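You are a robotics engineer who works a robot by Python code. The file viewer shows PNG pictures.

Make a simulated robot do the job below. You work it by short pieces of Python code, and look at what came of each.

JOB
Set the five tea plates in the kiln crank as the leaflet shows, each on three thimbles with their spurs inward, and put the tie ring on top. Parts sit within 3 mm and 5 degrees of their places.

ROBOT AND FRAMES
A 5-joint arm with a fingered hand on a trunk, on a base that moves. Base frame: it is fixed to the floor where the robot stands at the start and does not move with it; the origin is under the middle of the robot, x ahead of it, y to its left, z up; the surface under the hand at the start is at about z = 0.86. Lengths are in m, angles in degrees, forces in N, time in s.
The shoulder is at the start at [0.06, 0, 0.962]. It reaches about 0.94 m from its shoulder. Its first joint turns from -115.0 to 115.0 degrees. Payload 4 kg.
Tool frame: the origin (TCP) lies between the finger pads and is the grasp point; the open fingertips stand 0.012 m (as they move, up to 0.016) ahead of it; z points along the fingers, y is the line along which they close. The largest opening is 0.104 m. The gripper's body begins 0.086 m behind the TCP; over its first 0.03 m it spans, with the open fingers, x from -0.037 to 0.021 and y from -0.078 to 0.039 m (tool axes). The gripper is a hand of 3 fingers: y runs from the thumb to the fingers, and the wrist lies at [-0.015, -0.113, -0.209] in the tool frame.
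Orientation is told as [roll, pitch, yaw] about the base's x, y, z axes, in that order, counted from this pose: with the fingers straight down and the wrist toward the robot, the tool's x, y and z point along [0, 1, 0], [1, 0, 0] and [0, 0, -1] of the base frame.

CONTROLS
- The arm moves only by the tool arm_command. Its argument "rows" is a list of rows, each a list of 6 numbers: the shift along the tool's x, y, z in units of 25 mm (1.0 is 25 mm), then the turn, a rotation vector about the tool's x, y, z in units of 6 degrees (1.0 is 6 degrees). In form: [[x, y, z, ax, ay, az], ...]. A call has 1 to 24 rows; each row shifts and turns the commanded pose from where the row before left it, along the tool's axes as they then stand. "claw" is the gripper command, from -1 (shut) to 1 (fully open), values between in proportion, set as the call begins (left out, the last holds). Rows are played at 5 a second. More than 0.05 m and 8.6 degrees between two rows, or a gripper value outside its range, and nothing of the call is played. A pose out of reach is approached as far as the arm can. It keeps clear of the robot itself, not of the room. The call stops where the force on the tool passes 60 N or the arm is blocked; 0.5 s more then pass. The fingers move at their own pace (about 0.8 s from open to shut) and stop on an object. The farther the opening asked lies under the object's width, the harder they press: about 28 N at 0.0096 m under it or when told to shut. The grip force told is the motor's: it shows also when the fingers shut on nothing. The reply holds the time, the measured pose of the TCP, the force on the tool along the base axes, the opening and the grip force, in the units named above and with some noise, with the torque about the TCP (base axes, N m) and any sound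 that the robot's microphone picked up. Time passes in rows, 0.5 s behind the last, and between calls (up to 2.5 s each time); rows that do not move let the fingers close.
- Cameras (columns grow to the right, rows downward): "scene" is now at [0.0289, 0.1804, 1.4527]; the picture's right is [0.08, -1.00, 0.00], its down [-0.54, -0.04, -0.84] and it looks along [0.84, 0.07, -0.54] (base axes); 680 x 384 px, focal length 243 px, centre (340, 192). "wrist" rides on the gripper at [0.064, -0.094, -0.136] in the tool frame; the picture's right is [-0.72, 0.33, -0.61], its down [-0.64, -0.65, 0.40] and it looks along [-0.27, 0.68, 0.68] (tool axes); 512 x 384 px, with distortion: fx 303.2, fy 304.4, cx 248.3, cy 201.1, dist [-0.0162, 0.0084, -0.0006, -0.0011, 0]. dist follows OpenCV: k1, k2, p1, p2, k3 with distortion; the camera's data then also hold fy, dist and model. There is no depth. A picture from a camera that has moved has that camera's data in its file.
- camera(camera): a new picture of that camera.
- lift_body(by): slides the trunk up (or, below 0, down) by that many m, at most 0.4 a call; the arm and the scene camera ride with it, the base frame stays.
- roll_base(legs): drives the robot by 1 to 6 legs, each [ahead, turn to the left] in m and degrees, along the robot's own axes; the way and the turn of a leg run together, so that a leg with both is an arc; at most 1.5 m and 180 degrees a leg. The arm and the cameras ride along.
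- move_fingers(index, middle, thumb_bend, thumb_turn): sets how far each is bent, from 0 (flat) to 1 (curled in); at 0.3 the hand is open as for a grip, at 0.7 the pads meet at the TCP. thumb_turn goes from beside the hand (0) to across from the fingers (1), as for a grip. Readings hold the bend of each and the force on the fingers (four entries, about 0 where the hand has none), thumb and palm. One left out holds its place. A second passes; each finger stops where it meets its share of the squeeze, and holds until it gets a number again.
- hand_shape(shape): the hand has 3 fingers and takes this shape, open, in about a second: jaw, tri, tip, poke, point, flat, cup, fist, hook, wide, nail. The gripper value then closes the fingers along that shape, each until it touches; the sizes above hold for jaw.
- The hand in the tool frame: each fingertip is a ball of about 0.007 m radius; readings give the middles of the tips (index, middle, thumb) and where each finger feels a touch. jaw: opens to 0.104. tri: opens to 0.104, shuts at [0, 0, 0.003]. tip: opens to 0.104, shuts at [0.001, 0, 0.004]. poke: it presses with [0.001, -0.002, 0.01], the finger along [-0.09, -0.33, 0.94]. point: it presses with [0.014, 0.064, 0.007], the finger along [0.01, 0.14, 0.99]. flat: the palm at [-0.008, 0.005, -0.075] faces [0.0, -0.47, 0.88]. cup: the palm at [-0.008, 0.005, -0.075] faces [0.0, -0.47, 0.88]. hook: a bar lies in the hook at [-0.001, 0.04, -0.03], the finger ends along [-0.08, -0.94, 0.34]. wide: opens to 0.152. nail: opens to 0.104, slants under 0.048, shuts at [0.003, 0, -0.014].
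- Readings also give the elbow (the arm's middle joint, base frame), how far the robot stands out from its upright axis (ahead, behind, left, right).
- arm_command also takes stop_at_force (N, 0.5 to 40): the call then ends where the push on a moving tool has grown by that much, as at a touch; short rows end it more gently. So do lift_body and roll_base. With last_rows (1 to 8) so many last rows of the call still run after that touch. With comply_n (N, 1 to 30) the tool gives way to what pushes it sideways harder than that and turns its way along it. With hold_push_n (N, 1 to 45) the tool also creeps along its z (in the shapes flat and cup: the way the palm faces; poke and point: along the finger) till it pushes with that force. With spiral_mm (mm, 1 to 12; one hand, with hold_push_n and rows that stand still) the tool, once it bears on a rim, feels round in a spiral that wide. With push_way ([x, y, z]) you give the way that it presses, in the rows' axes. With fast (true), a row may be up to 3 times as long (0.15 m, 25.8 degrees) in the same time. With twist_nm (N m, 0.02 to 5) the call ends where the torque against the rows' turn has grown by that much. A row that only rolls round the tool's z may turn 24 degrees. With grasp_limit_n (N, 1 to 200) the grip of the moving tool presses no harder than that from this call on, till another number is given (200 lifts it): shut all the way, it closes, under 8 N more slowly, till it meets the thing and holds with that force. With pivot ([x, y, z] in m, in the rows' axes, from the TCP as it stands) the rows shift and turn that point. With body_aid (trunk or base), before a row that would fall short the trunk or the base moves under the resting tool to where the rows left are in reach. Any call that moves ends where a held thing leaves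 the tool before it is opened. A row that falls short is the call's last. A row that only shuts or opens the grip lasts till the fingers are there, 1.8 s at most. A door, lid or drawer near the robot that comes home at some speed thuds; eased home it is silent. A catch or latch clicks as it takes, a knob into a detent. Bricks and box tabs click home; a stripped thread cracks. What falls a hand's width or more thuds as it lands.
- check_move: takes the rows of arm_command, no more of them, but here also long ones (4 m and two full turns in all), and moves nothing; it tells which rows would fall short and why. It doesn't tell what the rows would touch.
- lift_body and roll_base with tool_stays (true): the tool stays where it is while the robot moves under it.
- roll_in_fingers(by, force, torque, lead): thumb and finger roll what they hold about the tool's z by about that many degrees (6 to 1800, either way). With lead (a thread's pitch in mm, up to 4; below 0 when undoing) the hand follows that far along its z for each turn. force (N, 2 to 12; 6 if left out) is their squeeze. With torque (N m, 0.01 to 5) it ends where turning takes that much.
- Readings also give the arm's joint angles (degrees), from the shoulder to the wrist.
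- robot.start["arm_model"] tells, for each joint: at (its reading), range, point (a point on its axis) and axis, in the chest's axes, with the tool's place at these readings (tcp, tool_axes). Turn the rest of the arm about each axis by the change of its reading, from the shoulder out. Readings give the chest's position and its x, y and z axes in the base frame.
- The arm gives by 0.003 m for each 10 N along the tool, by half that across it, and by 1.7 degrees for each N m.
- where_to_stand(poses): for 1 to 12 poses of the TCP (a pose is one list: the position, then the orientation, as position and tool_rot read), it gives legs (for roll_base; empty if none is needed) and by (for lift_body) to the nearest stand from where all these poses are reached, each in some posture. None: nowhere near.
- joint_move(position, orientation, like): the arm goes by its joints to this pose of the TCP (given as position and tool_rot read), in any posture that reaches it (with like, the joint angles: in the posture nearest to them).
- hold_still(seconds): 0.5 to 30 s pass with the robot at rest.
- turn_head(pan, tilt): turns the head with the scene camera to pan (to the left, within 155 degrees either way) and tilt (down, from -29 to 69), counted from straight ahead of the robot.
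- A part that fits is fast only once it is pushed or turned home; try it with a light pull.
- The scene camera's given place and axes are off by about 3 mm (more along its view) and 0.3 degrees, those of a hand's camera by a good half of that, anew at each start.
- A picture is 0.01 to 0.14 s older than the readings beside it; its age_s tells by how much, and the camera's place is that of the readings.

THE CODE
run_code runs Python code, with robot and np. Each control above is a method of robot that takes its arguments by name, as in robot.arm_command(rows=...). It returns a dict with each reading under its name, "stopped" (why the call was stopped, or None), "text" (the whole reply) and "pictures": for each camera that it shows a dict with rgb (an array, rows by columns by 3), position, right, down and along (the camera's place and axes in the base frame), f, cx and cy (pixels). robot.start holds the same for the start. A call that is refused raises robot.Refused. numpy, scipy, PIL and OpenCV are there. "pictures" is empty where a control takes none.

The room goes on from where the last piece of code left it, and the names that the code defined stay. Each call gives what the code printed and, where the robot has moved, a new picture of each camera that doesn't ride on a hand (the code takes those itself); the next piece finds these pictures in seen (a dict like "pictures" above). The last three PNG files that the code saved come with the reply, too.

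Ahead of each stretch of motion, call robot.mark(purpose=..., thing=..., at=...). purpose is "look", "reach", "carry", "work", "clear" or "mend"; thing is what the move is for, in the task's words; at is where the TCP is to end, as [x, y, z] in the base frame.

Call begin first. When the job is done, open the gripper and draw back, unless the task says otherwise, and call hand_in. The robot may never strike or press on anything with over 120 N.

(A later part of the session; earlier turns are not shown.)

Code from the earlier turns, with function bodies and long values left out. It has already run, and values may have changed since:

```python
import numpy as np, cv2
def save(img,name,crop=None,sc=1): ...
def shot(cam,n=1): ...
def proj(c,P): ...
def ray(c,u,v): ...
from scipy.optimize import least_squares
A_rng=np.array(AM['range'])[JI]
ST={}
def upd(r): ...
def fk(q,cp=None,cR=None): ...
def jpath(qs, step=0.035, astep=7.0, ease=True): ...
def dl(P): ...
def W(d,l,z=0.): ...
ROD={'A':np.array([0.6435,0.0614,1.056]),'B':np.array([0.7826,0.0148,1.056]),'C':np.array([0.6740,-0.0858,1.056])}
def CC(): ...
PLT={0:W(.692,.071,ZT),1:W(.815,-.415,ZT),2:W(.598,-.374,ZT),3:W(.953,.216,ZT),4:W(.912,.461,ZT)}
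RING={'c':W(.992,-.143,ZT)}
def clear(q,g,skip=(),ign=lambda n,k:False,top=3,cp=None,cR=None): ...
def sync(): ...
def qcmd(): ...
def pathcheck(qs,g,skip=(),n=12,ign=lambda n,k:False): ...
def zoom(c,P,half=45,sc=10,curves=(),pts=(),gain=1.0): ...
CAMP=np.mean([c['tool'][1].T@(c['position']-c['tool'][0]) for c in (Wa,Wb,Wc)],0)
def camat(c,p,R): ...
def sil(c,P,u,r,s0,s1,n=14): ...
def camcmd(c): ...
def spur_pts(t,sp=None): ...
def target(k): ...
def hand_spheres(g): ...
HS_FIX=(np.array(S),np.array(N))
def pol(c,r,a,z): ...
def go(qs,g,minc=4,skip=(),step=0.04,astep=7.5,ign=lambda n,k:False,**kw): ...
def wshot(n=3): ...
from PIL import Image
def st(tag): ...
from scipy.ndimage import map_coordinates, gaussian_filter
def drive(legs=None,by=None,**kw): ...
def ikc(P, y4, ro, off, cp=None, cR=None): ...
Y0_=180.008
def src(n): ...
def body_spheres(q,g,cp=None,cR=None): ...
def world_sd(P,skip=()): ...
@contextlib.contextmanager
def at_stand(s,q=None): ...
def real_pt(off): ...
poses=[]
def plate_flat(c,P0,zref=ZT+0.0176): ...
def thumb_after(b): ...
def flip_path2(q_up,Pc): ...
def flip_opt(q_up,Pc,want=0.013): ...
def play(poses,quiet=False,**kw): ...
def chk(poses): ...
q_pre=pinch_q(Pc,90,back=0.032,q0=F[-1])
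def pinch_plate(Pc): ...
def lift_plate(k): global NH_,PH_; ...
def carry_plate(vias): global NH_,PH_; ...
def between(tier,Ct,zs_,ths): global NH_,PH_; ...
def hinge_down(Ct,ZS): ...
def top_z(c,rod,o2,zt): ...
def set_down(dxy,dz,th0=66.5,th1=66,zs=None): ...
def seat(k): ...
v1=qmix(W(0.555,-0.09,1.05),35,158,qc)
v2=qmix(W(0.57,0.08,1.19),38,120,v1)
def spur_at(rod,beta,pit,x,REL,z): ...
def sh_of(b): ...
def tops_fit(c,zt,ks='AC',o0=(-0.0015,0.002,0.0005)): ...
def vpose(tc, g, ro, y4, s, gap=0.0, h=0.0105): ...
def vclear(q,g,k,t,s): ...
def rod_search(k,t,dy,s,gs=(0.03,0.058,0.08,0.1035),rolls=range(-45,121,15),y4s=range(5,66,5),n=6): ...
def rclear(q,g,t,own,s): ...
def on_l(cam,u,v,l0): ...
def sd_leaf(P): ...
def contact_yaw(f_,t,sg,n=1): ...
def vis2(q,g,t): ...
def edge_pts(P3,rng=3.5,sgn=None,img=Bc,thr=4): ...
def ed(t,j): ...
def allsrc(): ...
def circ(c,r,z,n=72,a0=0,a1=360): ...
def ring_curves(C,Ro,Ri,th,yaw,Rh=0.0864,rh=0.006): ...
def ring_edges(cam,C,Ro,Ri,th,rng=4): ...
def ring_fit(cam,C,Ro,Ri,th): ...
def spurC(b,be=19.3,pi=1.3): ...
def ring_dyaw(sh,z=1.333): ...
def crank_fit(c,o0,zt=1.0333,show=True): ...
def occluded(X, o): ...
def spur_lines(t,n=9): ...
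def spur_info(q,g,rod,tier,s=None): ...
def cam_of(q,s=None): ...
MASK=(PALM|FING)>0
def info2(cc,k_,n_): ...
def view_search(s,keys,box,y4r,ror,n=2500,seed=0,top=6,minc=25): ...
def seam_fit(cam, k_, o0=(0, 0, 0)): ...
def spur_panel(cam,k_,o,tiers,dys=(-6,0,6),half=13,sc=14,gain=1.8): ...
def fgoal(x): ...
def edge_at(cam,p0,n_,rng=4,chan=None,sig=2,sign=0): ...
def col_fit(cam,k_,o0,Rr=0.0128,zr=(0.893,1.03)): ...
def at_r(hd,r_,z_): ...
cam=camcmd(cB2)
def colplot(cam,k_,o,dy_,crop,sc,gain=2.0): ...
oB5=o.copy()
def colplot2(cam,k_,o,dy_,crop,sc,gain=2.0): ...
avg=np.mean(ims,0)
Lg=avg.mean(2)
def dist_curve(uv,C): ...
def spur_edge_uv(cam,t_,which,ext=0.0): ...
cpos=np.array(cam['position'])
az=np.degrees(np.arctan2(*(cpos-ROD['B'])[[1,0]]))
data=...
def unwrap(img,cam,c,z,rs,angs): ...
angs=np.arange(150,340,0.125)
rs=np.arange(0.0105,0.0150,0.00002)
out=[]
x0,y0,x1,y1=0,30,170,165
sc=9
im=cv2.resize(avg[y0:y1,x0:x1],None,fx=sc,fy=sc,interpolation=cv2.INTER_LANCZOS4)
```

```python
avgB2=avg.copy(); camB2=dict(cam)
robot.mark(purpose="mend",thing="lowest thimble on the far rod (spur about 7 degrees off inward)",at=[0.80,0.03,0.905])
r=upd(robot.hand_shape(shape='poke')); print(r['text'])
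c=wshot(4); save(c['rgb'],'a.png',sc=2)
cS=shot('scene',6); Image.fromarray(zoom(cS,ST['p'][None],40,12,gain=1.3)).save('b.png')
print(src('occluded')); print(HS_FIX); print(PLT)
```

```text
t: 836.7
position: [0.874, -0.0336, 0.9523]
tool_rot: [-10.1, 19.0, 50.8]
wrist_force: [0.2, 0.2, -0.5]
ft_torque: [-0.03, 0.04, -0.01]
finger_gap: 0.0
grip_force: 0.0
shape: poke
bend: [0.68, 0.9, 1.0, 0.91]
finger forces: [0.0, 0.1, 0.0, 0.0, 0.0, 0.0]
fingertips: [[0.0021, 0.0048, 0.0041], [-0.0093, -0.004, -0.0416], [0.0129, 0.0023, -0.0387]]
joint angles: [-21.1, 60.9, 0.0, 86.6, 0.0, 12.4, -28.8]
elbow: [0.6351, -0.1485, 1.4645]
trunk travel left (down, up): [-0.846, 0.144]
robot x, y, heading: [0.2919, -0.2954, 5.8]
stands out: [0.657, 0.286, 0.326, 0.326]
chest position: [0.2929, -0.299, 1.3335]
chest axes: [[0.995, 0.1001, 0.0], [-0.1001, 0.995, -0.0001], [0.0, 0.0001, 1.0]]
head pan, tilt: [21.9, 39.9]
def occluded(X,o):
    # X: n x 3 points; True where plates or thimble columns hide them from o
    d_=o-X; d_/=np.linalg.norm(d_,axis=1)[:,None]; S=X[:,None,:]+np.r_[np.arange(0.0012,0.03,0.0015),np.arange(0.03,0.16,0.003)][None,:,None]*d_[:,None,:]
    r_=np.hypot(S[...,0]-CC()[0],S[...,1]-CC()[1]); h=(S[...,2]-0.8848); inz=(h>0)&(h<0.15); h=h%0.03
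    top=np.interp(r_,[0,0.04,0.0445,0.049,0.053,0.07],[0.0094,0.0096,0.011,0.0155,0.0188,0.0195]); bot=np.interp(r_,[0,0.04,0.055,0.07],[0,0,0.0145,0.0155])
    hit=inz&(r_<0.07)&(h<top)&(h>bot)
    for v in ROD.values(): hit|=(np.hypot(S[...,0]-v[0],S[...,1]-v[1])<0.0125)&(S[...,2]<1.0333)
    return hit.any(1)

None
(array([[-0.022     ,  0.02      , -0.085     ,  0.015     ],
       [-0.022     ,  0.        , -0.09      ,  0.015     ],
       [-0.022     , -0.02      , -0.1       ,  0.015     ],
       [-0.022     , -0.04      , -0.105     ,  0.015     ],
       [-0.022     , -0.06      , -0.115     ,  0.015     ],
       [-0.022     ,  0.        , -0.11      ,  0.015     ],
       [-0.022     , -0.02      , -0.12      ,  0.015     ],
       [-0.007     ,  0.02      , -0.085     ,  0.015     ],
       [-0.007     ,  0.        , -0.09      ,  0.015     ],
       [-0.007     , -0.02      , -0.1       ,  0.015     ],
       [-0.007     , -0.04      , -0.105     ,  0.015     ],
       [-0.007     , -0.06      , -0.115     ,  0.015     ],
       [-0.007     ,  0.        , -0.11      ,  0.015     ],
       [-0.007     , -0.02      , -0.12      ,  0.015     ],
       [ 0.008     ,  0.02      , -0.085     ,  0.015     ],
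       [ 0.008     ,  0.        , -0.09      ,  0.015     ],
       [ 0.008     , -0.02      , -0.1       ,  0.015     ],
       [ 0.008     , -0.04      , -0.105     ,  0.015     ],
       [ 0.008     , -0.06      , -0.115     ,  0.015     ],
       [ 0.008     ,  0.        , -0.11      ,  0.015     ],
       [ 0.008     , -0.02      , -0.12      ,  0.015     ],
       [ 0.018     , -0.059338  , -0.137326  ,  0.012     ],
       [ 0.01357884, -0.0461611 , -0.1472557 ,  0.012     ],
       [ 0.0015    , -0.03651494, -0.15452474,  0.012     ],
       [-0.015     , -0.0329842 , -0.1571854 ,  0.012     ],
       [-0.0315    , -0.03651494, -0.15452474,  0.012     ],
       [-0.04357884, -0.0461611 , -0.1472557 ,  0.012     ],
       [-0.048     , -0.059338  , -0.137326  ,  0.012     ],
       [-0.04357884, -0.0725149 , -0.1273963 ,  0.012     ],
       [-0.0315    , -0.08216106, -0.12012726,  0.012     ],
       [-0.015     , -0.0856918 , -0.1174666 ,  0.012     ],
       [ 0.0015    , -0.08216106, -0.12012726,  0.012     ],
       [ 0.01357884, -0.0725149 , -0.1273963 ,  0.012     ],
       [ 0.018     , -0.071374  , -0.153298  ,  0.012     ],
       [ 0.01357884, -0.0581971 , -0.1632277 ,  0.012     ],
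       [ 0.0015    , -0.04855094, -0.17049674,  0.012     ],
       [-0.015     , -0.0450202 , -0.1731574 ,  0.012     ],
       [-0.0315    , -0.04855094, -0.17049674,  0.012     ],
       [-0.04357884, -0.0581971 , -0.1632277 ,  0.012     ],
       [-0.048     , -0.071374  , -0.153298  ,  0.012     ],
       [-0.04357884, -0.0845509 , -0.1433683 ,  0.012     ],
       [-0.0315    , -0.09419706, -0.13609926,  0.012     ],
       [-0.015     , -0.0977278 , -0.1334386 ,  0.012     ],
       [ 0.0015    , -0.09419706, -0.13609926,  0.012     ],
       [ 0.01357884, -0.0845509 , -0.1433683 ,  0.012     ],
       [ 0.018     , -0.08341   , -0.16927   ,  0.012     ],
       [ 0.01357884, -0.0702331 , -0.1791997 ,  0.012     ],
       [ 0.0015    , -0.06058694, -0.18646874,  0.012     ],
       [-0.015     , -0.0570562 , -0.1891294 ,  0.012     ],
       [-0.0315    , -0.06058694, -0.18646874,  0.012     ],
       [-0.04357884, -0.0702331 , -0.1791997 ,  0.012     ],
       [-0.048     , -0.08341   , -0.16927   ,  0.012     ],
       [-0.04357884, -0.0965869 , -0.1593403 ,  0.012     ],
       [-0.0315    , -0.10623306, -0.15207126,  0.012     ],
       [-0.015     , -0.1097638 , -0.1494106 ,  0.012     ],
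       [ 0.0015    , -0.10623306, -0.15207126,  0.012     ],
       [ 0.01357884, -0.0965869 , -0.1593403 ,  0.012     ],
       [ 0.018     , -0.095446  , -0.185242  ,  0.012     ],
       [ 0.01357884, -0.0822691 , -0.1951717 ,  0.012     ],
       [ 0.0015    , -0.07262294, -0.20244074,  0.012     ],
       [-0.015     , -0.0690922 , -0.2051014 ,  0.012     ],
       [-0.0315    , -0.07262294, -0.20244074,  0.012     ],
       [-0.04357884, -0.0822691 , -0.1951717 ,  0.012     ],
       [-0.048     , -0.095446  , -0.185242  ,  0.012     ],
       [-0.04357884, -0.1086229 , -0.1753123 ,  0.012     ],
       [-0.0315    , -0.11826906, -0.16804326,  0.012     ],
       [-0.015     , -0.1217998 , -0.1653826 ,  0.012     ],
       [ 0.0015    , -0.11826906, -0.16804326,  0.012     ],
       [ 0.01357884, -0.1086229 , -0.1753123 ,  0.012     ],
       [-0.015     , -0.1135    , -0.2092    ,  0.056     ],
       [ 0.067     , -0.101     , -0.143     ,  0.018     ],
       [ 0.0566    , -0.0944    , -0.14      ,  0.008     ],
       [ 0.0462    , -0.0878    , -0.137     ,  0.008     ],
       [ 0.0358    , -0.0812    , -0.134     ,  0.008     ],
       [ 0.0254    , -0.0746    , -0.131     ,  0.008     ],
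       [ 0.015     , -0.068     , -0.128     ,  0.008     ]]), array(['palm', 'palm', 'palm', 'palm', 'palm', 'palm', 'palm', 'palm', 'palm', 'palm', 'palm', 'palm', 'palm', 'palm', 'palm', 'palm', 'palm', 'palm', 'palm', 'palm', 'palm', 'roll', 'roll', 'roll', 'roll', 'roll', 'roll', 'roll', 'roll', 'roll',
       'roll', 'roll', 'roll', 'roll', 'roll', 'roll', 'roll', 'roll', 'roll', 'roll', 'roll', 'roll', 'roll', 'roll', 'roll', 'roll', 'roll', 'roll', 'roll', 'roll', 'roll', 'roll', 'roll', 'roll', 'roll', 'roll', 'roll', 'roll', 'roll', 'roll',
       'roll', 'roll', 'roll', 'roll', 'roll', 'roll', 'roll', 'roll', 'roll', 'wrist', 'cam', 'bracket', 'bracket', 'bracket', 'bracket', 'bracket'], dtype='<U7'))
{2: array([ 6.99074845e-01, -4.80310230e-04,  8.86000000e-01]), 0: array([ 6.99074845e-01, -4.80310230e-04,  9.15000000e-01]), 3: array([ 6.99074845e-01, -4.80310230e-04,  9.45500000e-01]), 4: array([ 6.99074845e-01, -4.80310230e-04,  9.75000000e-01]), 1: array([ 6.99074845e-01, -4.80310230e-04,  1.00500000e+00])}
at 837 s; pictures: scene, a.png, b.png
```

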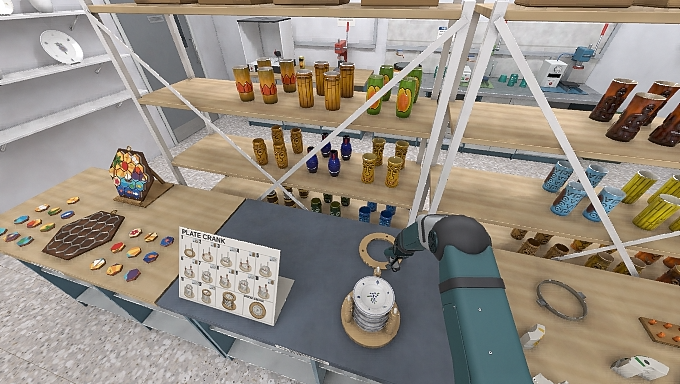

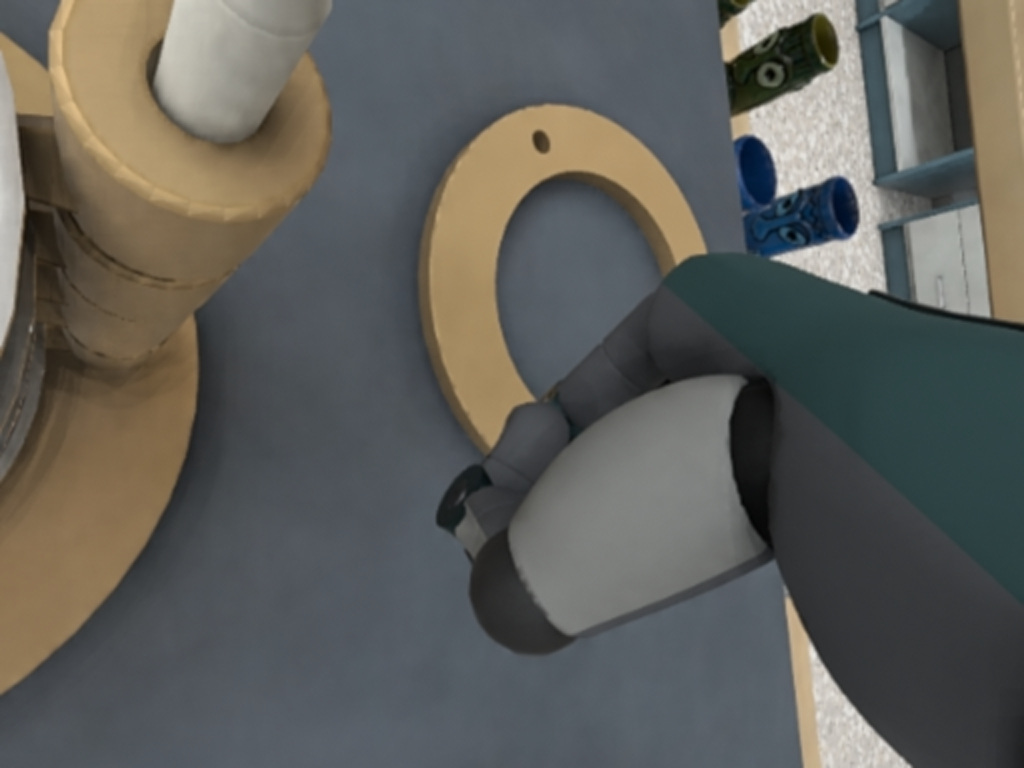

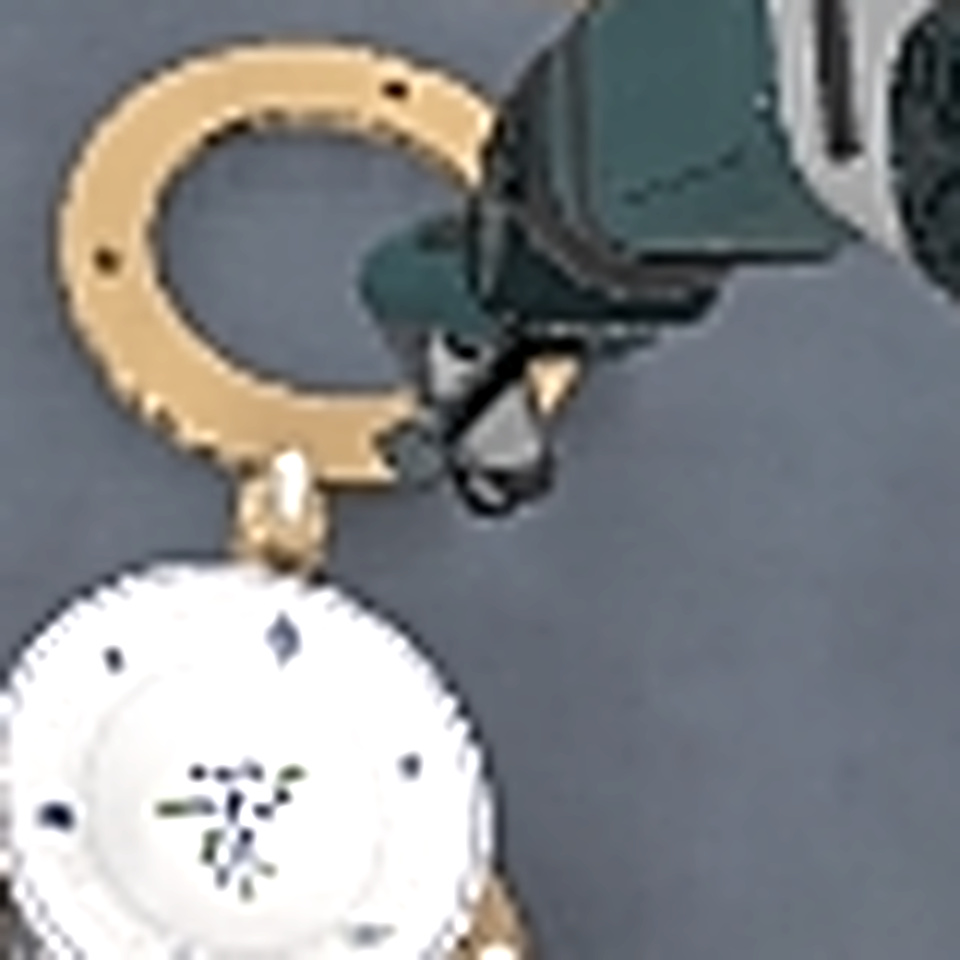

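```python
TIPP=np.array([0.0021,0.0048,0.0041]); FD=np.array([-0.09,-0.33,0.94]); FD/=np.linalg.norm(FD)
cP=c
def tool_ray(c,u,v): return ST['R'].T@ray(camat(c,ST['p'],ST['R']),u,v)
for u,v in ((262,298),(233,252),(262,222)):
    d_=tool_ray(cP,u,v); d_/=np.linalg.norm(d_); print((u,v),[ (CAMP+d_*(x_-CAMP[0])/d_[0]).round(3).tolist() for x_ in (0.012,0.006,0.0)])
def chain(pts,rs,nm,n=4):
    S=[];N=[]
    for i in range(len(pts)-1):
        for s in np.linspace(0,1,n,endpoint=(i==len(pts)-2)): S.append([*(np.array(pts[i])*(1-s)+np.array(pts[i+1])*s),rs[i]*(1-s)+rs[i+1]*s]); N.append(nm+str(i))
    return S,N
def poke_spheres():
    S=[];N=[]
    for pts,rs,nm in (([TIPP,TIPP-0.022*FD,[0.008,0.028,-0.038],[0.011,0.022,-0.078]],[0.007,0.0085,0.011,0.012],'i'),
                      ([[-0.0093,-0.004,-0.0416],[-0.010,0.008,-0.026],[-0.012,0.030,-0.034],[-0.013,0.024,-0.076]],[0.007,0.010,0.012,0.012],'m'),
                      ([[0.0129,0.0023,-0.0387],[0.009,-0.019,-0.035],[0.004,-0.042,-0.056],[0.003,-0.027,-0.088]],[0.008,0.011,0.014,0.016],'t')):
        a,b=chain(pts,rs,nm); S+=a;N+=b
    return np.r_[np.array(S),HS_FIX[0]],np.r_[N,HS_FIX[1]]
PK=poke_spheres(); _hs0=globals().get('_hs0',hand_spheres)
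def hand_spheres(g): return PK if g=='poke' else _hs0(g)
cc=camat(cP,ST['p'],ST['R']); im=cv2.resize(cP['rgb'],None,fx=2,fy=2)
for s_,n_ in zip(*PK):
    if n_[0] in 'imt' :
        P_=ST['p']+ST['R']@s_[:3]; u,v=proj(cc,P_)[0]; cv2.circle(im,(int(2*u),int(2*v)),int(2*303*s_[3]/((P_-cc['position'])@cc['along'])),{'i':(255,0,0),'m':(0,255,0),'t':(0,128,255)}[n_[0]],1)
Image.fromarray(im).save('a.png')
```

```text
(262, 298) [[0.012, -0.044, -0.055], [0.006, -0.038, -0.046], [0.0, -0.032, -0.036]]
(233, 252) [[0.012, -0.009, -0.016], [0.006, 0.001, -0.002], [0.0, 0.011, 0.012]]
(262, 222) [[0.012, 0.004, -0.033], [0.006, 0.016, -0.021], [0.0, 0.027, -0.009]]
at 837 s; pictures: a.png
```

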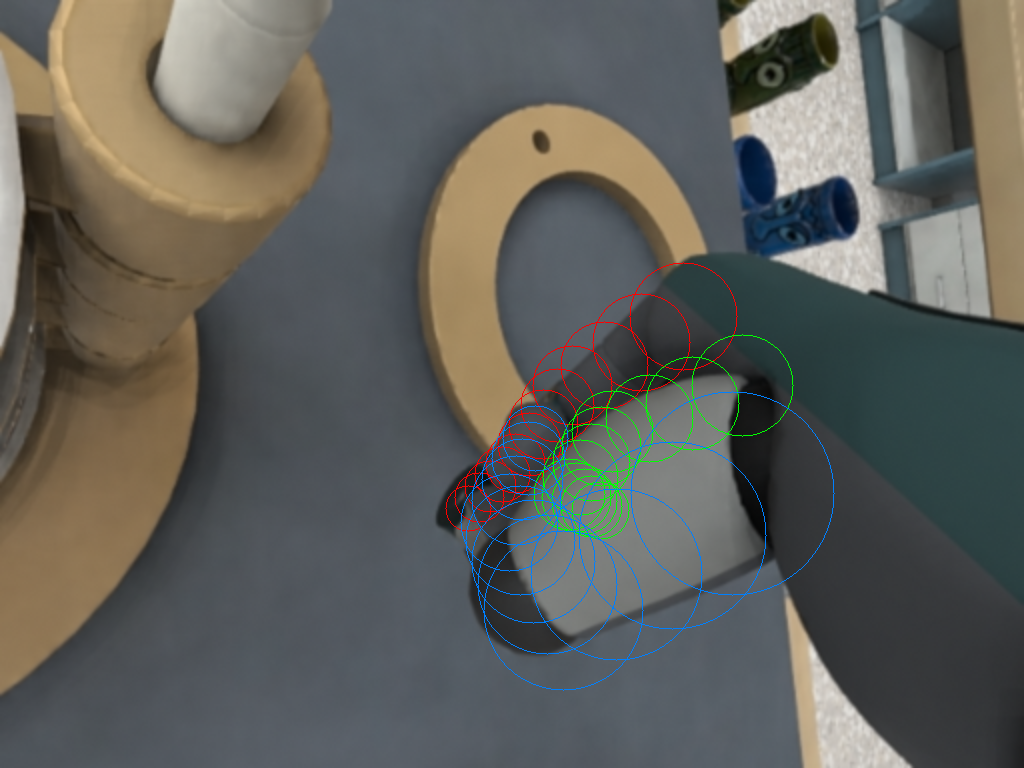

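```python
def poke_spheres():
    S=[];N=[]
    for pts,rs,nm in (([TIPP,TIPP-0.022*FD,[0.008,0.028,-0.038],[0.011,0.022,-0.078]],[0.007,0.0085,0.011,0.012],'i'),
                      ([[-0.0093,-0.004,-0.0416],[-0.010,0.008,-0.024],[-0.012,0.030,-0.032],[-0.013,0.024,-0.076]],[0.007,0.011,0.012,0.012],'m'),
                      ([[0.0129,0.0023,-0.0387],[0.014,-0.013,-0.022],[0.009,-0.042,-0.052],[0.003,-0.027,-0.088]],[0.008,0.010,0.013,0.016],'t')):
        a,b=chain(pts,rs,nm); S+=a;N+=b
    return np.r_[np.array(S),HS_FIX[0]],np.r_[N,HS_FIX[1]]
PK=poke_spheres()
MASK_J=globals().get('MASK_J',MASK.copy())
m_=np.zeros((384,512),np.uint8); cv2.fillPoly(m_,[np.array([(217,258),(222,241),(241,230),(252,204),(275,190),(328,142),(345,125),(375,126),(512,160),(512,384),(440,384),(390,282),(285,320),(265,329),(240,316),(233,285)])],1)
MASK=cv2.dilate(m_,np.ones((5,5),np.uint8))>0
def press_q(k_,n_,al,y4,ro,h=0.017,back=0.0):
    P_=pol(ROD[k_],0.020+back,al+11.8,0.8833+0.03*(n_-1)+h); return ikc(P_,y4,ro,TIPP)
def press_eval(k_,n_,al,y4,ro,h=0.017):
    q=press_q(k_,n_,al,y4,ro,h)
    if q is None or q[2]<12: return None
    p,R=fk(q); nrm=-np.array([np.cos(np.radians(al+11.8)),np.sin(np.radians(al+11.8)),0]); nt=R.T@nrm; ang=np.degrees(np.arccos(nt@FD))
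    if ang>50: return None
    cl=clear(q,'poke',ign=lambda n,k:n=='i0' and k[:2] in ('th','ro'),top=2)
    return info2(cam_of(q),k_,n_),cl,ang,nt
out=[]
for y4 in range(-36,13,6):
    for ro in range(-120,121,15):
        q=press_q('B',1,0,y4,ro)
        if q is None: continue
        f_=fk(q)[1]@FD; a0=np.degrees(np.arctan2(-f_[1],-f_[0]))-11.8
        for da in (-30,-15,0,15,30):
            e=press_eval('B',1,a0+da,y4,ro,0.019)
            if e is not None and e[1][0][0]>3: out.append((round(e[0],1),y4,ro,round(a0+da),da,e[1],round(e[2]),e[3].round(2).tolist()))
out.sort(key=lambda z:-z[0]); print(len(out),info2(camB2,'B',1))
for o_ in out[:25]: print(o_)
```

```text
132 2.5305702102082477
(1.8, -18, -30, 25, -30, [(3.7, 'th2', 't1'), (4.9, 'th11', 't1')], 36, [0.47, -0.47, 0.74])
(1.8, -18, -15, 11, -30, [(4.8, 'th2', 't1'), (6.0, 'th11', 't1')], 34, [0.44, -0.49, 0.75])
(1.8, -18, -15, 26, -15, [(6.9, 'th2', 't1'), (7.8, 'th11', 't1')], 23, [0.21, -0.56, 0.81])
(1.8, -18, -15, 71, 30, [(9.9, 'th11', 't1'), (10.1, 'th2', 't1')], 32, [-0.52, -0.53, 0.67])
(1.8, -12, 0, 12, -15, [(4.6, 'th10', 't2'), (4.6, 'th11', 't1')], 26, [0.17, -0.65, 0.74])
(1.8, -12, 0, 27, 0, [(5.7, 'th10', 't2'), (5.9, 'th11', 't2')], 22, [-0.08, -0.65, 0.75])
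(1.8, -12, 0, 42, 15, [(6.4, 'th10', 't2'), (6.5, 'th11', 't2')], 25, [-0.33, -0.62, 0.71])
(1.7, -18, -45, 99, 30, [(3.5, 'th10', 't2'), (3.5, 'th11', 't1')], 34, [-0.45, -0.65, 0.61])
(1.7, -18, -30, 55, 0, [(6.9, 'th2', 't1'), (7.1, 'th11', 't1')], 19, [-0.01, -0.61, 0.79])
(1.7, -18, -15, 41, 0, [(8.6, 'th2', 't1'), (9.0, 'th11', 't1')], 17, [-0.04, -0.58, 0.81])
(1.7, -18, -15, 56, 15, [(9.7, 'th2', 't1'), (9.8, 'th11', 't1')], 21, [-0.29, -0.58, 0.76])
(1.7, -18, 0, 42, 15, [(11.3, 'th2', 't1'), (11.6, 'th11', 't1')], 21, [-0.32, -0.54, 0.78])
(1.7, -12, -15, 41, 0, [(4.4, 'th10', 't2'), (4.6, 'th11', 't1')], 22, [-0.05, -0.66, 0.75])
(1.7, -12, -15, 56, 15, [(4.5, 'th10', 't2'), (4.8, 'th11', 't2')], 26, [-0.3, -0.64, 0.71])
(1.7, -12, 0, 57, 30, [(6.5, 'th10', 't2'), (6.7, 'th11', 't2')], 35, [-0.55, -0.55, 0.63])
(1.6, -24, 45, 17, 30, [(11.8, 'base', 'i0'), (15.5, 'th2', 'm1')], 32, [-0.61, -0.3, 0.74])
(1.6, -18, 0, 57, 30, [(11.8, 'base', 'i0'), (12.1, 'th2', 't1')], 32, [-0.55, -0.48, 0.68])
(1.6, -18, 15, -17, -30, [(6.0, 'th2', 't1'), (7.1, 'th11', 't1')], 33, [0.39, -0.56, 0.73])
(1.6, -18, 15, -2, -15, [(8.7, 'th2', 't1'), (9.7, 'th11', 't1')], 22, [0.14, -0.58, 0.8])
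(1.6, -18, 15, 13, 0, [(10.9, 'th2', 't1'), (11.7, 'th11', 't1')], 16, [-0.11, -0.57, 0.81])
(1.6, -18, 15, 28, 15, [(11.8, 'base', 'i0'), (12.5, 'th2', 't1')], 21, [-0.35, -0.52, 0.78])
(1.6, -12, -15, 26, -15, [(3.7, 'th11', 't1'), (3.8, 'th10', 't2')], 27, [0.2, -0.64, 0.74])
(1.6, -12, 30, -17, -15, [(5.0, 'th10', 't2'), (5.0, 'th11', 't2')], 26, [0.11, -0.68, 0.72])
(1.6, -12, 30, -2, 0, [(7.1, 'th10', 't2'), (7.2, 'th11', 't2')], 22, [-0.14, -0.66, 0.74])
(1.6, -12, 30, 13, 15, [(8.8, 'th10', 't2'), (8.8, 'th11', 't2')], 26, [-0.38, -0.59, 0.71])
at 837 s; pictures: none, as the robot has not moved
```

```python
Y4P,ROP,ALP=-20,12,5
print(press_eval('B',1,ALP,Y4P,ROP,0.018))
for n_ in (2,4): print(n_,press_eval('B',n_,ALP+15,Y4P,ROP,0.018))
q_pre=press_q('B',1,ALP,Y4P,ROP,0.018,0.012); print(q_pre.round(1),dl(cam_of(q_pre)['position']),clear(q_pre,'poke',top=5))
v1=ikc(W(0.865,-0.185,0.95),4,-16,TIPP); v2=ikc(W(0.84,-0.15,0.925),-13,3,TIPP); print(v1.round(0),v2.round(0))
print(pathcheck([qcmd(),v1,v2,q_pre],'poke'))
poses=jpath([qcmd(),v1,v2,q_pre],step=0.03,astep=6); print(len(poses)); print(chk(poses))
```

```text
(1.6087470583711003, [(10.3, 'th2', 't1'), (10.8, 'base', 'i0')], np.float64(17.311818586719145), array([ 0.07872237, -0.55335642,  0.82921617]))
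2 (1.5661919491712524, [(12.2, 'th11', 't1'), (13.4, 'th10', 't1')], np.float64(14.043126526946406), array([-0.17210858, -0.53188959,  0.82913937]))
4 (1.5662497737458476, [(12.2, 'th14', 't1'), (18.3, 'th10', 't1')], np.float64(14.043262753870652), array([-0.17211782, -0.53188815,  0.82913838]))
Traceback (most recent call last):
  File "code444", line 4, in <module>
    q_pre=press_q('B',1,ALP,Y4P,ROP,0.018,0.012); print(q_pre.round(1),dl(cam_of(q_pre)['position']),clear(q_pre,'poke',top=5))
                                                        ^^^^^^^^^^^
AttributeError: 'NoneType' object has no attribute 'round'
at 837 s; pictures: none, as the robot has not moved
```

```python
for dz in (-0.06,-0.09,-0.12):
    s_=(ST['cp']+[0,0,dz],ST['cR'])
    with at_stand(s_):
        q_pre=press_q('B',1,ALP,Y4P,ROP,0.018,0.012); q_0=ikc(ST['cmd'][0],20,-29,np.zeros(3))
        v1=ikc(W(0.865,-0.185,0.95),4,-16,TIPP); v2=ikc(W(0.83,-0.15,0.925),-13,3,TIPP)
        print(dz,q_pre.round(0),v1.round(0),v2.round(0),pathcheck([q_0,v1,v2,q_pre],'poke'))
        S,N=body_spheres(q_pre,'poke'); D=world_sd(S[:,:3]); arm=np.array([n not in PK[1] for n in N]); print('  arm clear',min((round(float((v-S[:,3])[arm].min())*1e3),k) for k,v in D.items()))
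        print('  ring',ikc(np.r_[RING['c'][:2],0.872],37,0,np.zeros(3)).round(0),ikc(np.r_[CC()[:2],1.046],37,0,np.zeros(3)).round(0),ikc(np.r_[CC()[:2],1.085],37,0,np.zeros(3)))
```

```text
-0.06 [-27.  87.  31.  82.  12.] [-22.  65.  63.  48. -16.] [-25.  81.  38.  74.   3.] [(10.9, 'th6', 'i0'), (11.0, 'base', 'i0'), (14.2, 'th2', 'i0'), (20.0, 'rodB', 'i0')]
  arm clear (74, 'rodB')
  ring [-22.  81.  50.  12.   0.] [-33.  24. 134. -15.   0.] [-32.53508624  17.17107668 133.95520191  -8.11827859   0.        ]
-0.09 [-27.  82.  36.  82.  12.] [-22.  62.  64.  50. -16.] [-25.  77.  41.  75.   3.] [(10.9, 'th6', 'i0'), (11.0, 'base', 'i0'), (14.2, 'th2', 'i0'), (20.0, 'rodB', 'i0')]
  arm clear (74, 'rodB')
  ring [-22.  77.  54.  12.   0.] [-33.  19. 134. -10.   0.] [-32.53477754  12.49172015 133.36557081  -2.84929097   0.        ]
-0.12 [-27.  78.  40.  83.  12.] [-22.  59.  65.  53. -16.] [-25.  73.  43.  77.   3.] [(10.9, 'th6', 'i0'), (11.0, 'base', 'i0'), (14.2, 'th2', 'i0'), (20.0, 'rodB', 'i0')]
  arm clear (73, 'rodB')
  ring [-22.  73.  57.  13.   0.] [-33.  14. 134.  -4.   0.] [-32.53446884   8.20305601 132.28919134   2.51575265   0.        ]
at 837 s; pictures: none, as the robot has not moved
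```

```python
r=drive(by=-0.08,tool_stays=True); ST['cmd']=fk(qcmd())
q_pre=press_q('B',1,ALP,Y4P,ROP,0.018,0.012)
v1=ikc(W(0.865,-0.185,0.95),4,-16,TIPP); v2=ikc(W(0.83,-0.15,0.925),-13,3,TIPP)
robot.mark(purpose="mend",thing="lowest thimble on the far rod (turn its spur inward)",at=fk(q_pre)[0].round(3).tolist())
go([v1,v2,q_pre],'poke',minc=8,step=0.03,astep=6,stop_at_force=None) if False else go([v1,v2,q_pre],'poke',minc=8,step=0.03,astep=6)
st('pre'); c1=wshot(12); print(c1['dev']); save(c1['rgb'],'a.png',sc=2)
```

```text
base [0.2919, -0.2954, 5.8] shoulder [ 0.286 -0.359  1.314] dev [3.5 0.8 0.4] None
Traceback (most recent call last):
  File "code446", line 4, in <module>
    robot.mark(purpose="mend",thing="lowest thimble on the far rod (turn its spur inward)",at=fk(q_pre)[0].round(3).tolist())
                                                                                              ~~^^^^^^^
  File "code3", line 29, in fk
    p,R=fk_chest(q); return cp+cR@p,cR@R
        ~~~~~~~~^^^
  File "code3", line 17, in fk_chest
    Ri=Rot.from_rotvec(A_ax[i]*np.radians(q[i]-A_at[i])).as_matrix()
                                          ~^^^
TypeError: 'NoneType' object is not subscriptable
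at 839 s; pictures: scene
```

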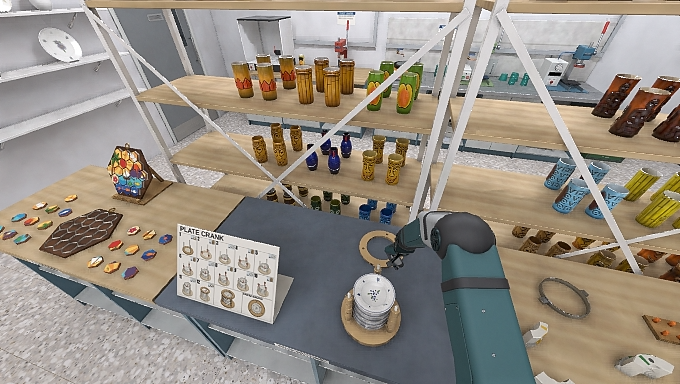

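```python
print(r['text']); print(dl(ST['p']),qcmd().round(1))
```

```text
t: 839.0
position: [0.874, -0.0339, 0.9524]
tool_rot: [-10.1, 19.0, 50.8]
wrist_force: [-0.7, -0.5, -0.4]
ft_torque: [0.03, -0.11, 0.05]
finger_gap: 0.0
grip_force: 0.0
shape: poke
bend: [0.71, 0.93, 1.0, 1.0]
finger forces: [0.0, 0.0, 0.1, 0.0, 0.1, 0.0]
fingertips: [[0.0017, 0.0001, 0.0027], [-0.0088, -0.0038, -0.0474], [0.0056, -0.0035, -0.0409]]
joint angles: [-21.0, 58.5, 0.0, 87.9, 0.0, 13.6, -28.8]
elbow: [0.6283, -0.1527, 1.4607]
out of reach, approached as far as the arm can: row 1
trunk travel left (down, up): [-0.829, 0.161]
robot x, y, heading: [0.2919, -0.2954, 5.8]
stands out: [0.657, 0.286, 0.326, 0.326]
chest position: [0.294, -0.299, 1.3145]
chest axes: [[0.995, 0.1001, -0.0002], [-0.1001, 0.995, -0.0001], [0.0002, 0.0002, 1.0]]
head pan, tilt: [21.9, 40.0]
[ 0.849 -0.212  0.952] [-21.2  58.   88.7  13.2 -29. ]
at 839 s; pictures: none, as the robot has not moved
```

```python
cP=wshot(4); TIPP=np.array([0.0017,0.0001,0.0027])
def poke_spheres():
    S=[];N=[]
    for pts,rs,nm in (([TIPP,TIPP-0.022*FD,[0.008,0.026,-0.038],[0.011,0.022,-0.078]],[0.007,0.0085,0.011,0.012],'i'),
                      ([[-0.0088,-0.0038,-0.0474],[-0.010,0.005,-0.027],[-0.012,0.029,-0.032],[-0.013,0.024,-0.076]],[0.007,0.011,0.012,0.012],'m'),
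                      ([[0.0056,-0.0035,-0.0409],[0.006,-0.018,-0.023],[0.004,-0.042,-0.052],[0.003,-0.027,-0.088]],[0.008,0.010,0.013,0.016],'t')):
        a,b=chain(pts,rs,nm); S+=a;N+=b
    return np.r_[np.array(S),HS_FIX[0]],np.r_[N,HS_FIX[1]]
PK=poke_spheres()
cc=camat(cP,ST['p'],ST['R']); im=cv2.resize(cP['rgb'],None,fx=2,fy=2)
for s_,n_ in zip(*PK):
    if n_[0] in 'it' :
        P_=ST['p']+ST['R']@s_[:3]; u,v=proj(cc,P_)[0]; cv2.circle(im,(int(2*u),int(2*v)),int(2*303*s_[3]/((P_-cc['position'])@cc['along'])),{'i':(255,0,0),'m':(0,255,0),'t':(0,128,255)}[n_[0]],1)
Image.fromarray(im).save('a.png'); save(cP['rgb'],'b.png',crop=(170,120,420,360),sc=4)
```

```text
at 839 s; pictures: a.png, b.png
```

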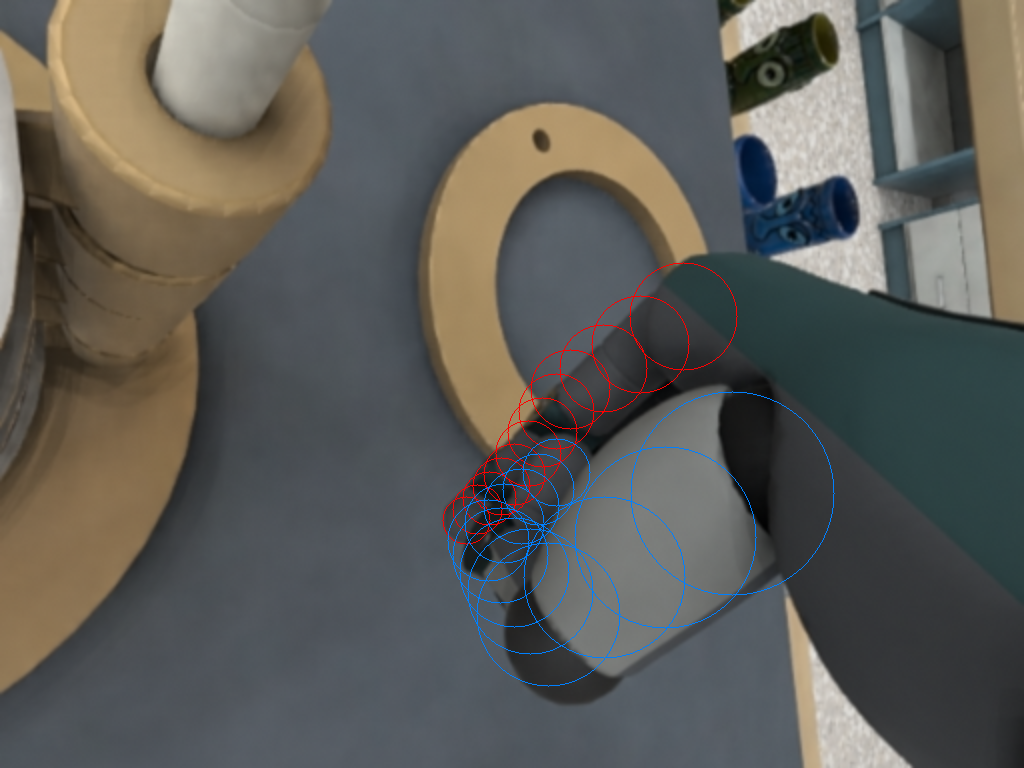

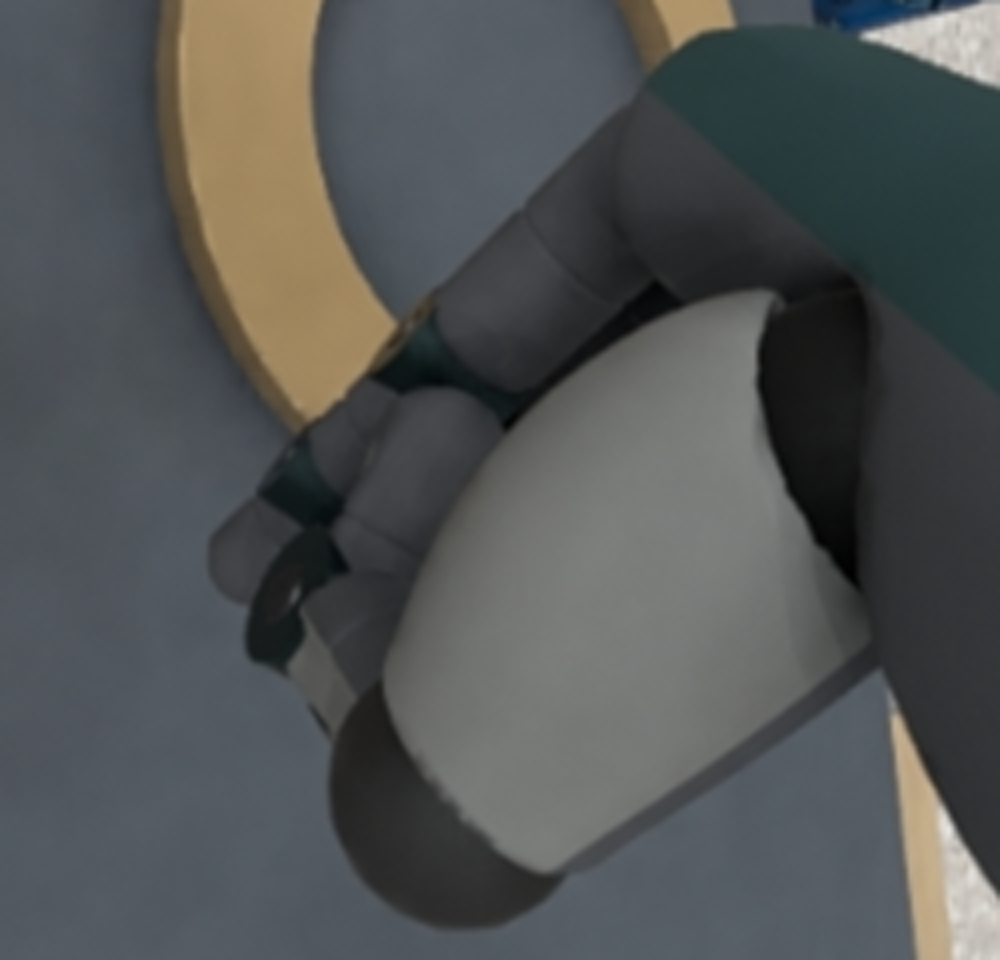

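```python
for (u,v),(ax_,val) in (((283,323),(1,-0.044)),((244,270),(2,-0.026))):
    d_=tool_ray(cP,u,v); print((CAMP+d_*(val-CAMP[ax_])/d_[ax_]).round(4))
def poke_spheres():
    S=[];N=[]
    for pts,rs,nm in (([TIPP,TIPP-0.022*FD,[0.008,0.026,-0.038],[0.011,0.022,-0.078]],[0.007,0.0085,0.011,0.012],'i'),
                      ([[-0.0088,-0.0038,-0.0474],[-0.010,0.005,-0.027],[-0.012,0.029,-0.032],[-0.013,0.024,-0.076]],[0.007,0.011,0.012,0.012],'m'),
                      ([[0.0056,-0.0035,-0.0409],[0.008,-0.020,-0.025],[0.001,-0.043,-0.052],[0.003,-0.027,-0.088]],[0.008,0.010,0.013,0.016],'t')):
        a,b=chain(pts,rs,nm); S+=a;N+=b
    return np.r_[np.array(S),HS_FIX[0]],np.r_[N,HS_FIX[1]]
PK=poke_spheres()
m_=np.zeros((384,512),np.uint8); cv2.fillPoly(m_,[np.array([(221,258),(236,240),(262,212),(280,190),(328,142),(345,125),(375,126),(512,160),(512,384),(440,384),(390,286),(310,340),(285,353),(258,338),(250,305),(231,282)])],1)
MASK=cv2.dilate(m_,np.ones((5,5),np.uint8))>0
s_=(ST['cp']+[0,0,-0.06],ST['cR'])
with at_stand(s_):
    q_pre=press_q('B',1,ALP,Y4P,ROP,0.020,0.014); print(q_pre.round(0),clear(q_pre,'poke',top=4),press_eval('B',1,ALP,Y4P,ROP,0.018))
v1=ikc(W(0.86,-0.18,0.965),2,-12,TIPP); print(pathcheck([qcmd(),v1,q_pre],'poke'))
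go([v1,q_pre],'poke',minc=10,step=0.03,astep=6)
print(((ST['p']-ST['cmd'][0])*1e3).round(1))
r=drive(by=-0.06); sync(); ST['cmd']=fk(qcmd())
st('pre'); c1=wshot(12); print(c1['dev'],dl(real_pt(TIPP))); save(c1['rgb'],'a.png',sc=2)
```

```text
[-0.0028 -0.044  -0.0504]
[ 0.0076 -0.02   -0.026 ]
[-27.  85.  32.  83.  12.] [(12.9, 'th6', 'i0'), (13.3, 'base', 'i0'), (15.0, 'th2', 'i0'), (22.0, 'rodB', 'i0')] (1.6561274153857304, [(8.8, 'th2', 't1'), (10.3, 'th11', 't1')], np.float64(17.32506995301609), array([ 0.07937633, -0.55319293,  0.82926292]))
[(13.0, 'th11', 'i0'), (15.2, 'th10', 'i0'), (22.0, 'rodB', 'i0'), (22.6, 'th2', 'i0')]
clear [(13.0, 'th11', 'i0'), (15.2, 'th10', 'i0'), (22.0, 'rodB', 'i0'), (22.6, 'th2', 'i0')]
t 841.5 p [0.822, 0.0279, 0.9676] rot [-7.4, 56.3, 14.5] F [-0.6, 0.1, 1.1] gap 0.0 grip 0.1 stop None
[3.4 1.4 2.6]
base [0.2919, -0.2954, 5.8] shoulder [ 0.287 -0.359  1.258] dev [ 2.4  0.9 -0.4] None
pre t 842.8 p [0.8221, 0.0283, 0.9062] F [0.6, 0.6, -0.5] Fm None gap 0.0 ff [0.0, 0.0] 0.0 tips [[1.7, 0.1, 2.7], [-8.8, -3.8, -47.4], [5.6, -3.5, -40.9]] rel [None, None, None] None
[ 0.20316224  0.98049045 -0.5597739 ] [ 0.808 -0.139  0.905]
at 843 s; pictures: scene, a.png
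```

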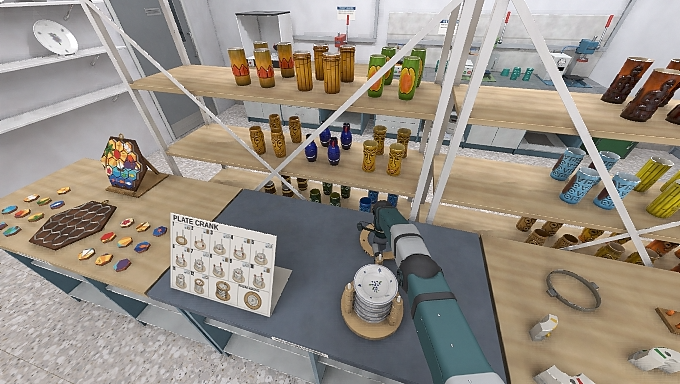

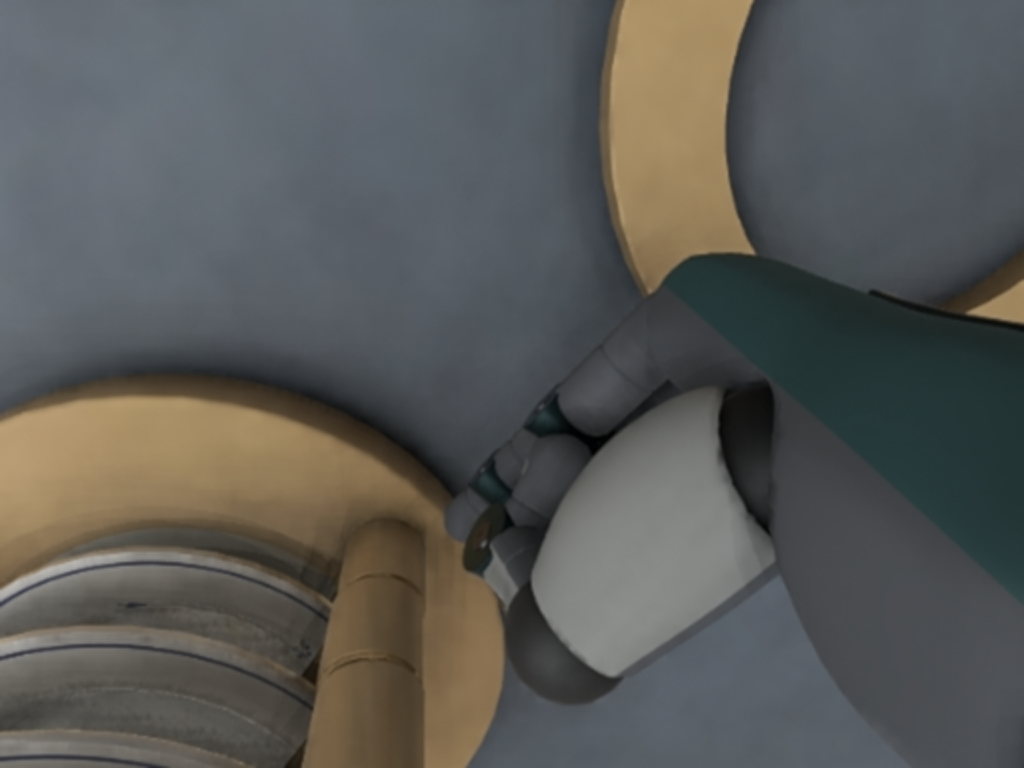

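```python
def avgshot(n=24):
    c=wshot(1); A=np.mean([robot.camera(camera='wrist')['pictures']['wrist']['rgb'].astype(np.float32) for i in range(n)],0); cam=camcmd(c); cam['rgb']=A.astype(np.uint8); cam['avg']=A; cam['dev']=c['dev']; return cam
camP0=avgshot()
oP=col_fit(camP0,'B',np.array([0,-0.001,0.0005]),0.013,zr=(0.89,0.97))
def view_plot(cam,k_,o,dys,crop,sc,gain=2.4,tiers=(1,2,3)):
    x0,y0,x1,y1=crop; im=cv2.resize(cam['avg'][y0:y1,x0:x1],None,fx=sc,fy=sc,interpolation=cv2.INTER_LANCZOS4); im=np.clip((im-15)*gain,0,255).astype(np.uint8)
    if dys is None: return im
    cpos=np.array(cam['position']); v_=cpos-ROD[k_]; az=np.degrees(np.arctan2(v_[1],v_[0]))
    for n_,dy_ in zip(tiers,dys):
        t_=np.r_[np.r_[ROD[k_][:2],0.8833+0.03*(n_-1)]+o,target(k_)+dy_]; X=np.concatenate(spur_lines(t_,24)[:3]); X=X[~occluded(X-o,cpos-o)]
        X=np.r_[X,circ(t_,0.0129,t_[2]+0.0005,24,az-80,az+80),np.concatenate(sil(cam,t_[:3],np.array([0,0,1.]),0.013,0.002,0.028,8))]
        for u,v in proj(cam,X): cv2.circle(im,(int((u-x0+.5)*sc),int((v-y0+.5)*sc)),1,[(255,0,0),(0,255,0),(0,128,255),(255,0,255),(0,255,255)][n_-1],-1)
    return im
Image.fromarray(np.hstack([view_plot(camP0,'B',oP,d_,(130,250,220,384),7) for d_ in (None,(0,0,0),(7,-3,-2))])).save('a.png')
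Image.fromarray(np.hstack([view_plot(camP0,'B',oP,d_,(145,262,185,312),15,3.2) for d_ in (None,(0,0,0),(7,-3,-2))])).save('b.png')
```

```text
B [3.6 3.3 1.8] [(1, 17, 0.04), (2, 14, -0.11), (3, 0, 0.0), (4, 0, 0.0), (9, 0, 0.0), (11, 19, 0.17)]
at 843 s; pictures: a.png, b.png
```

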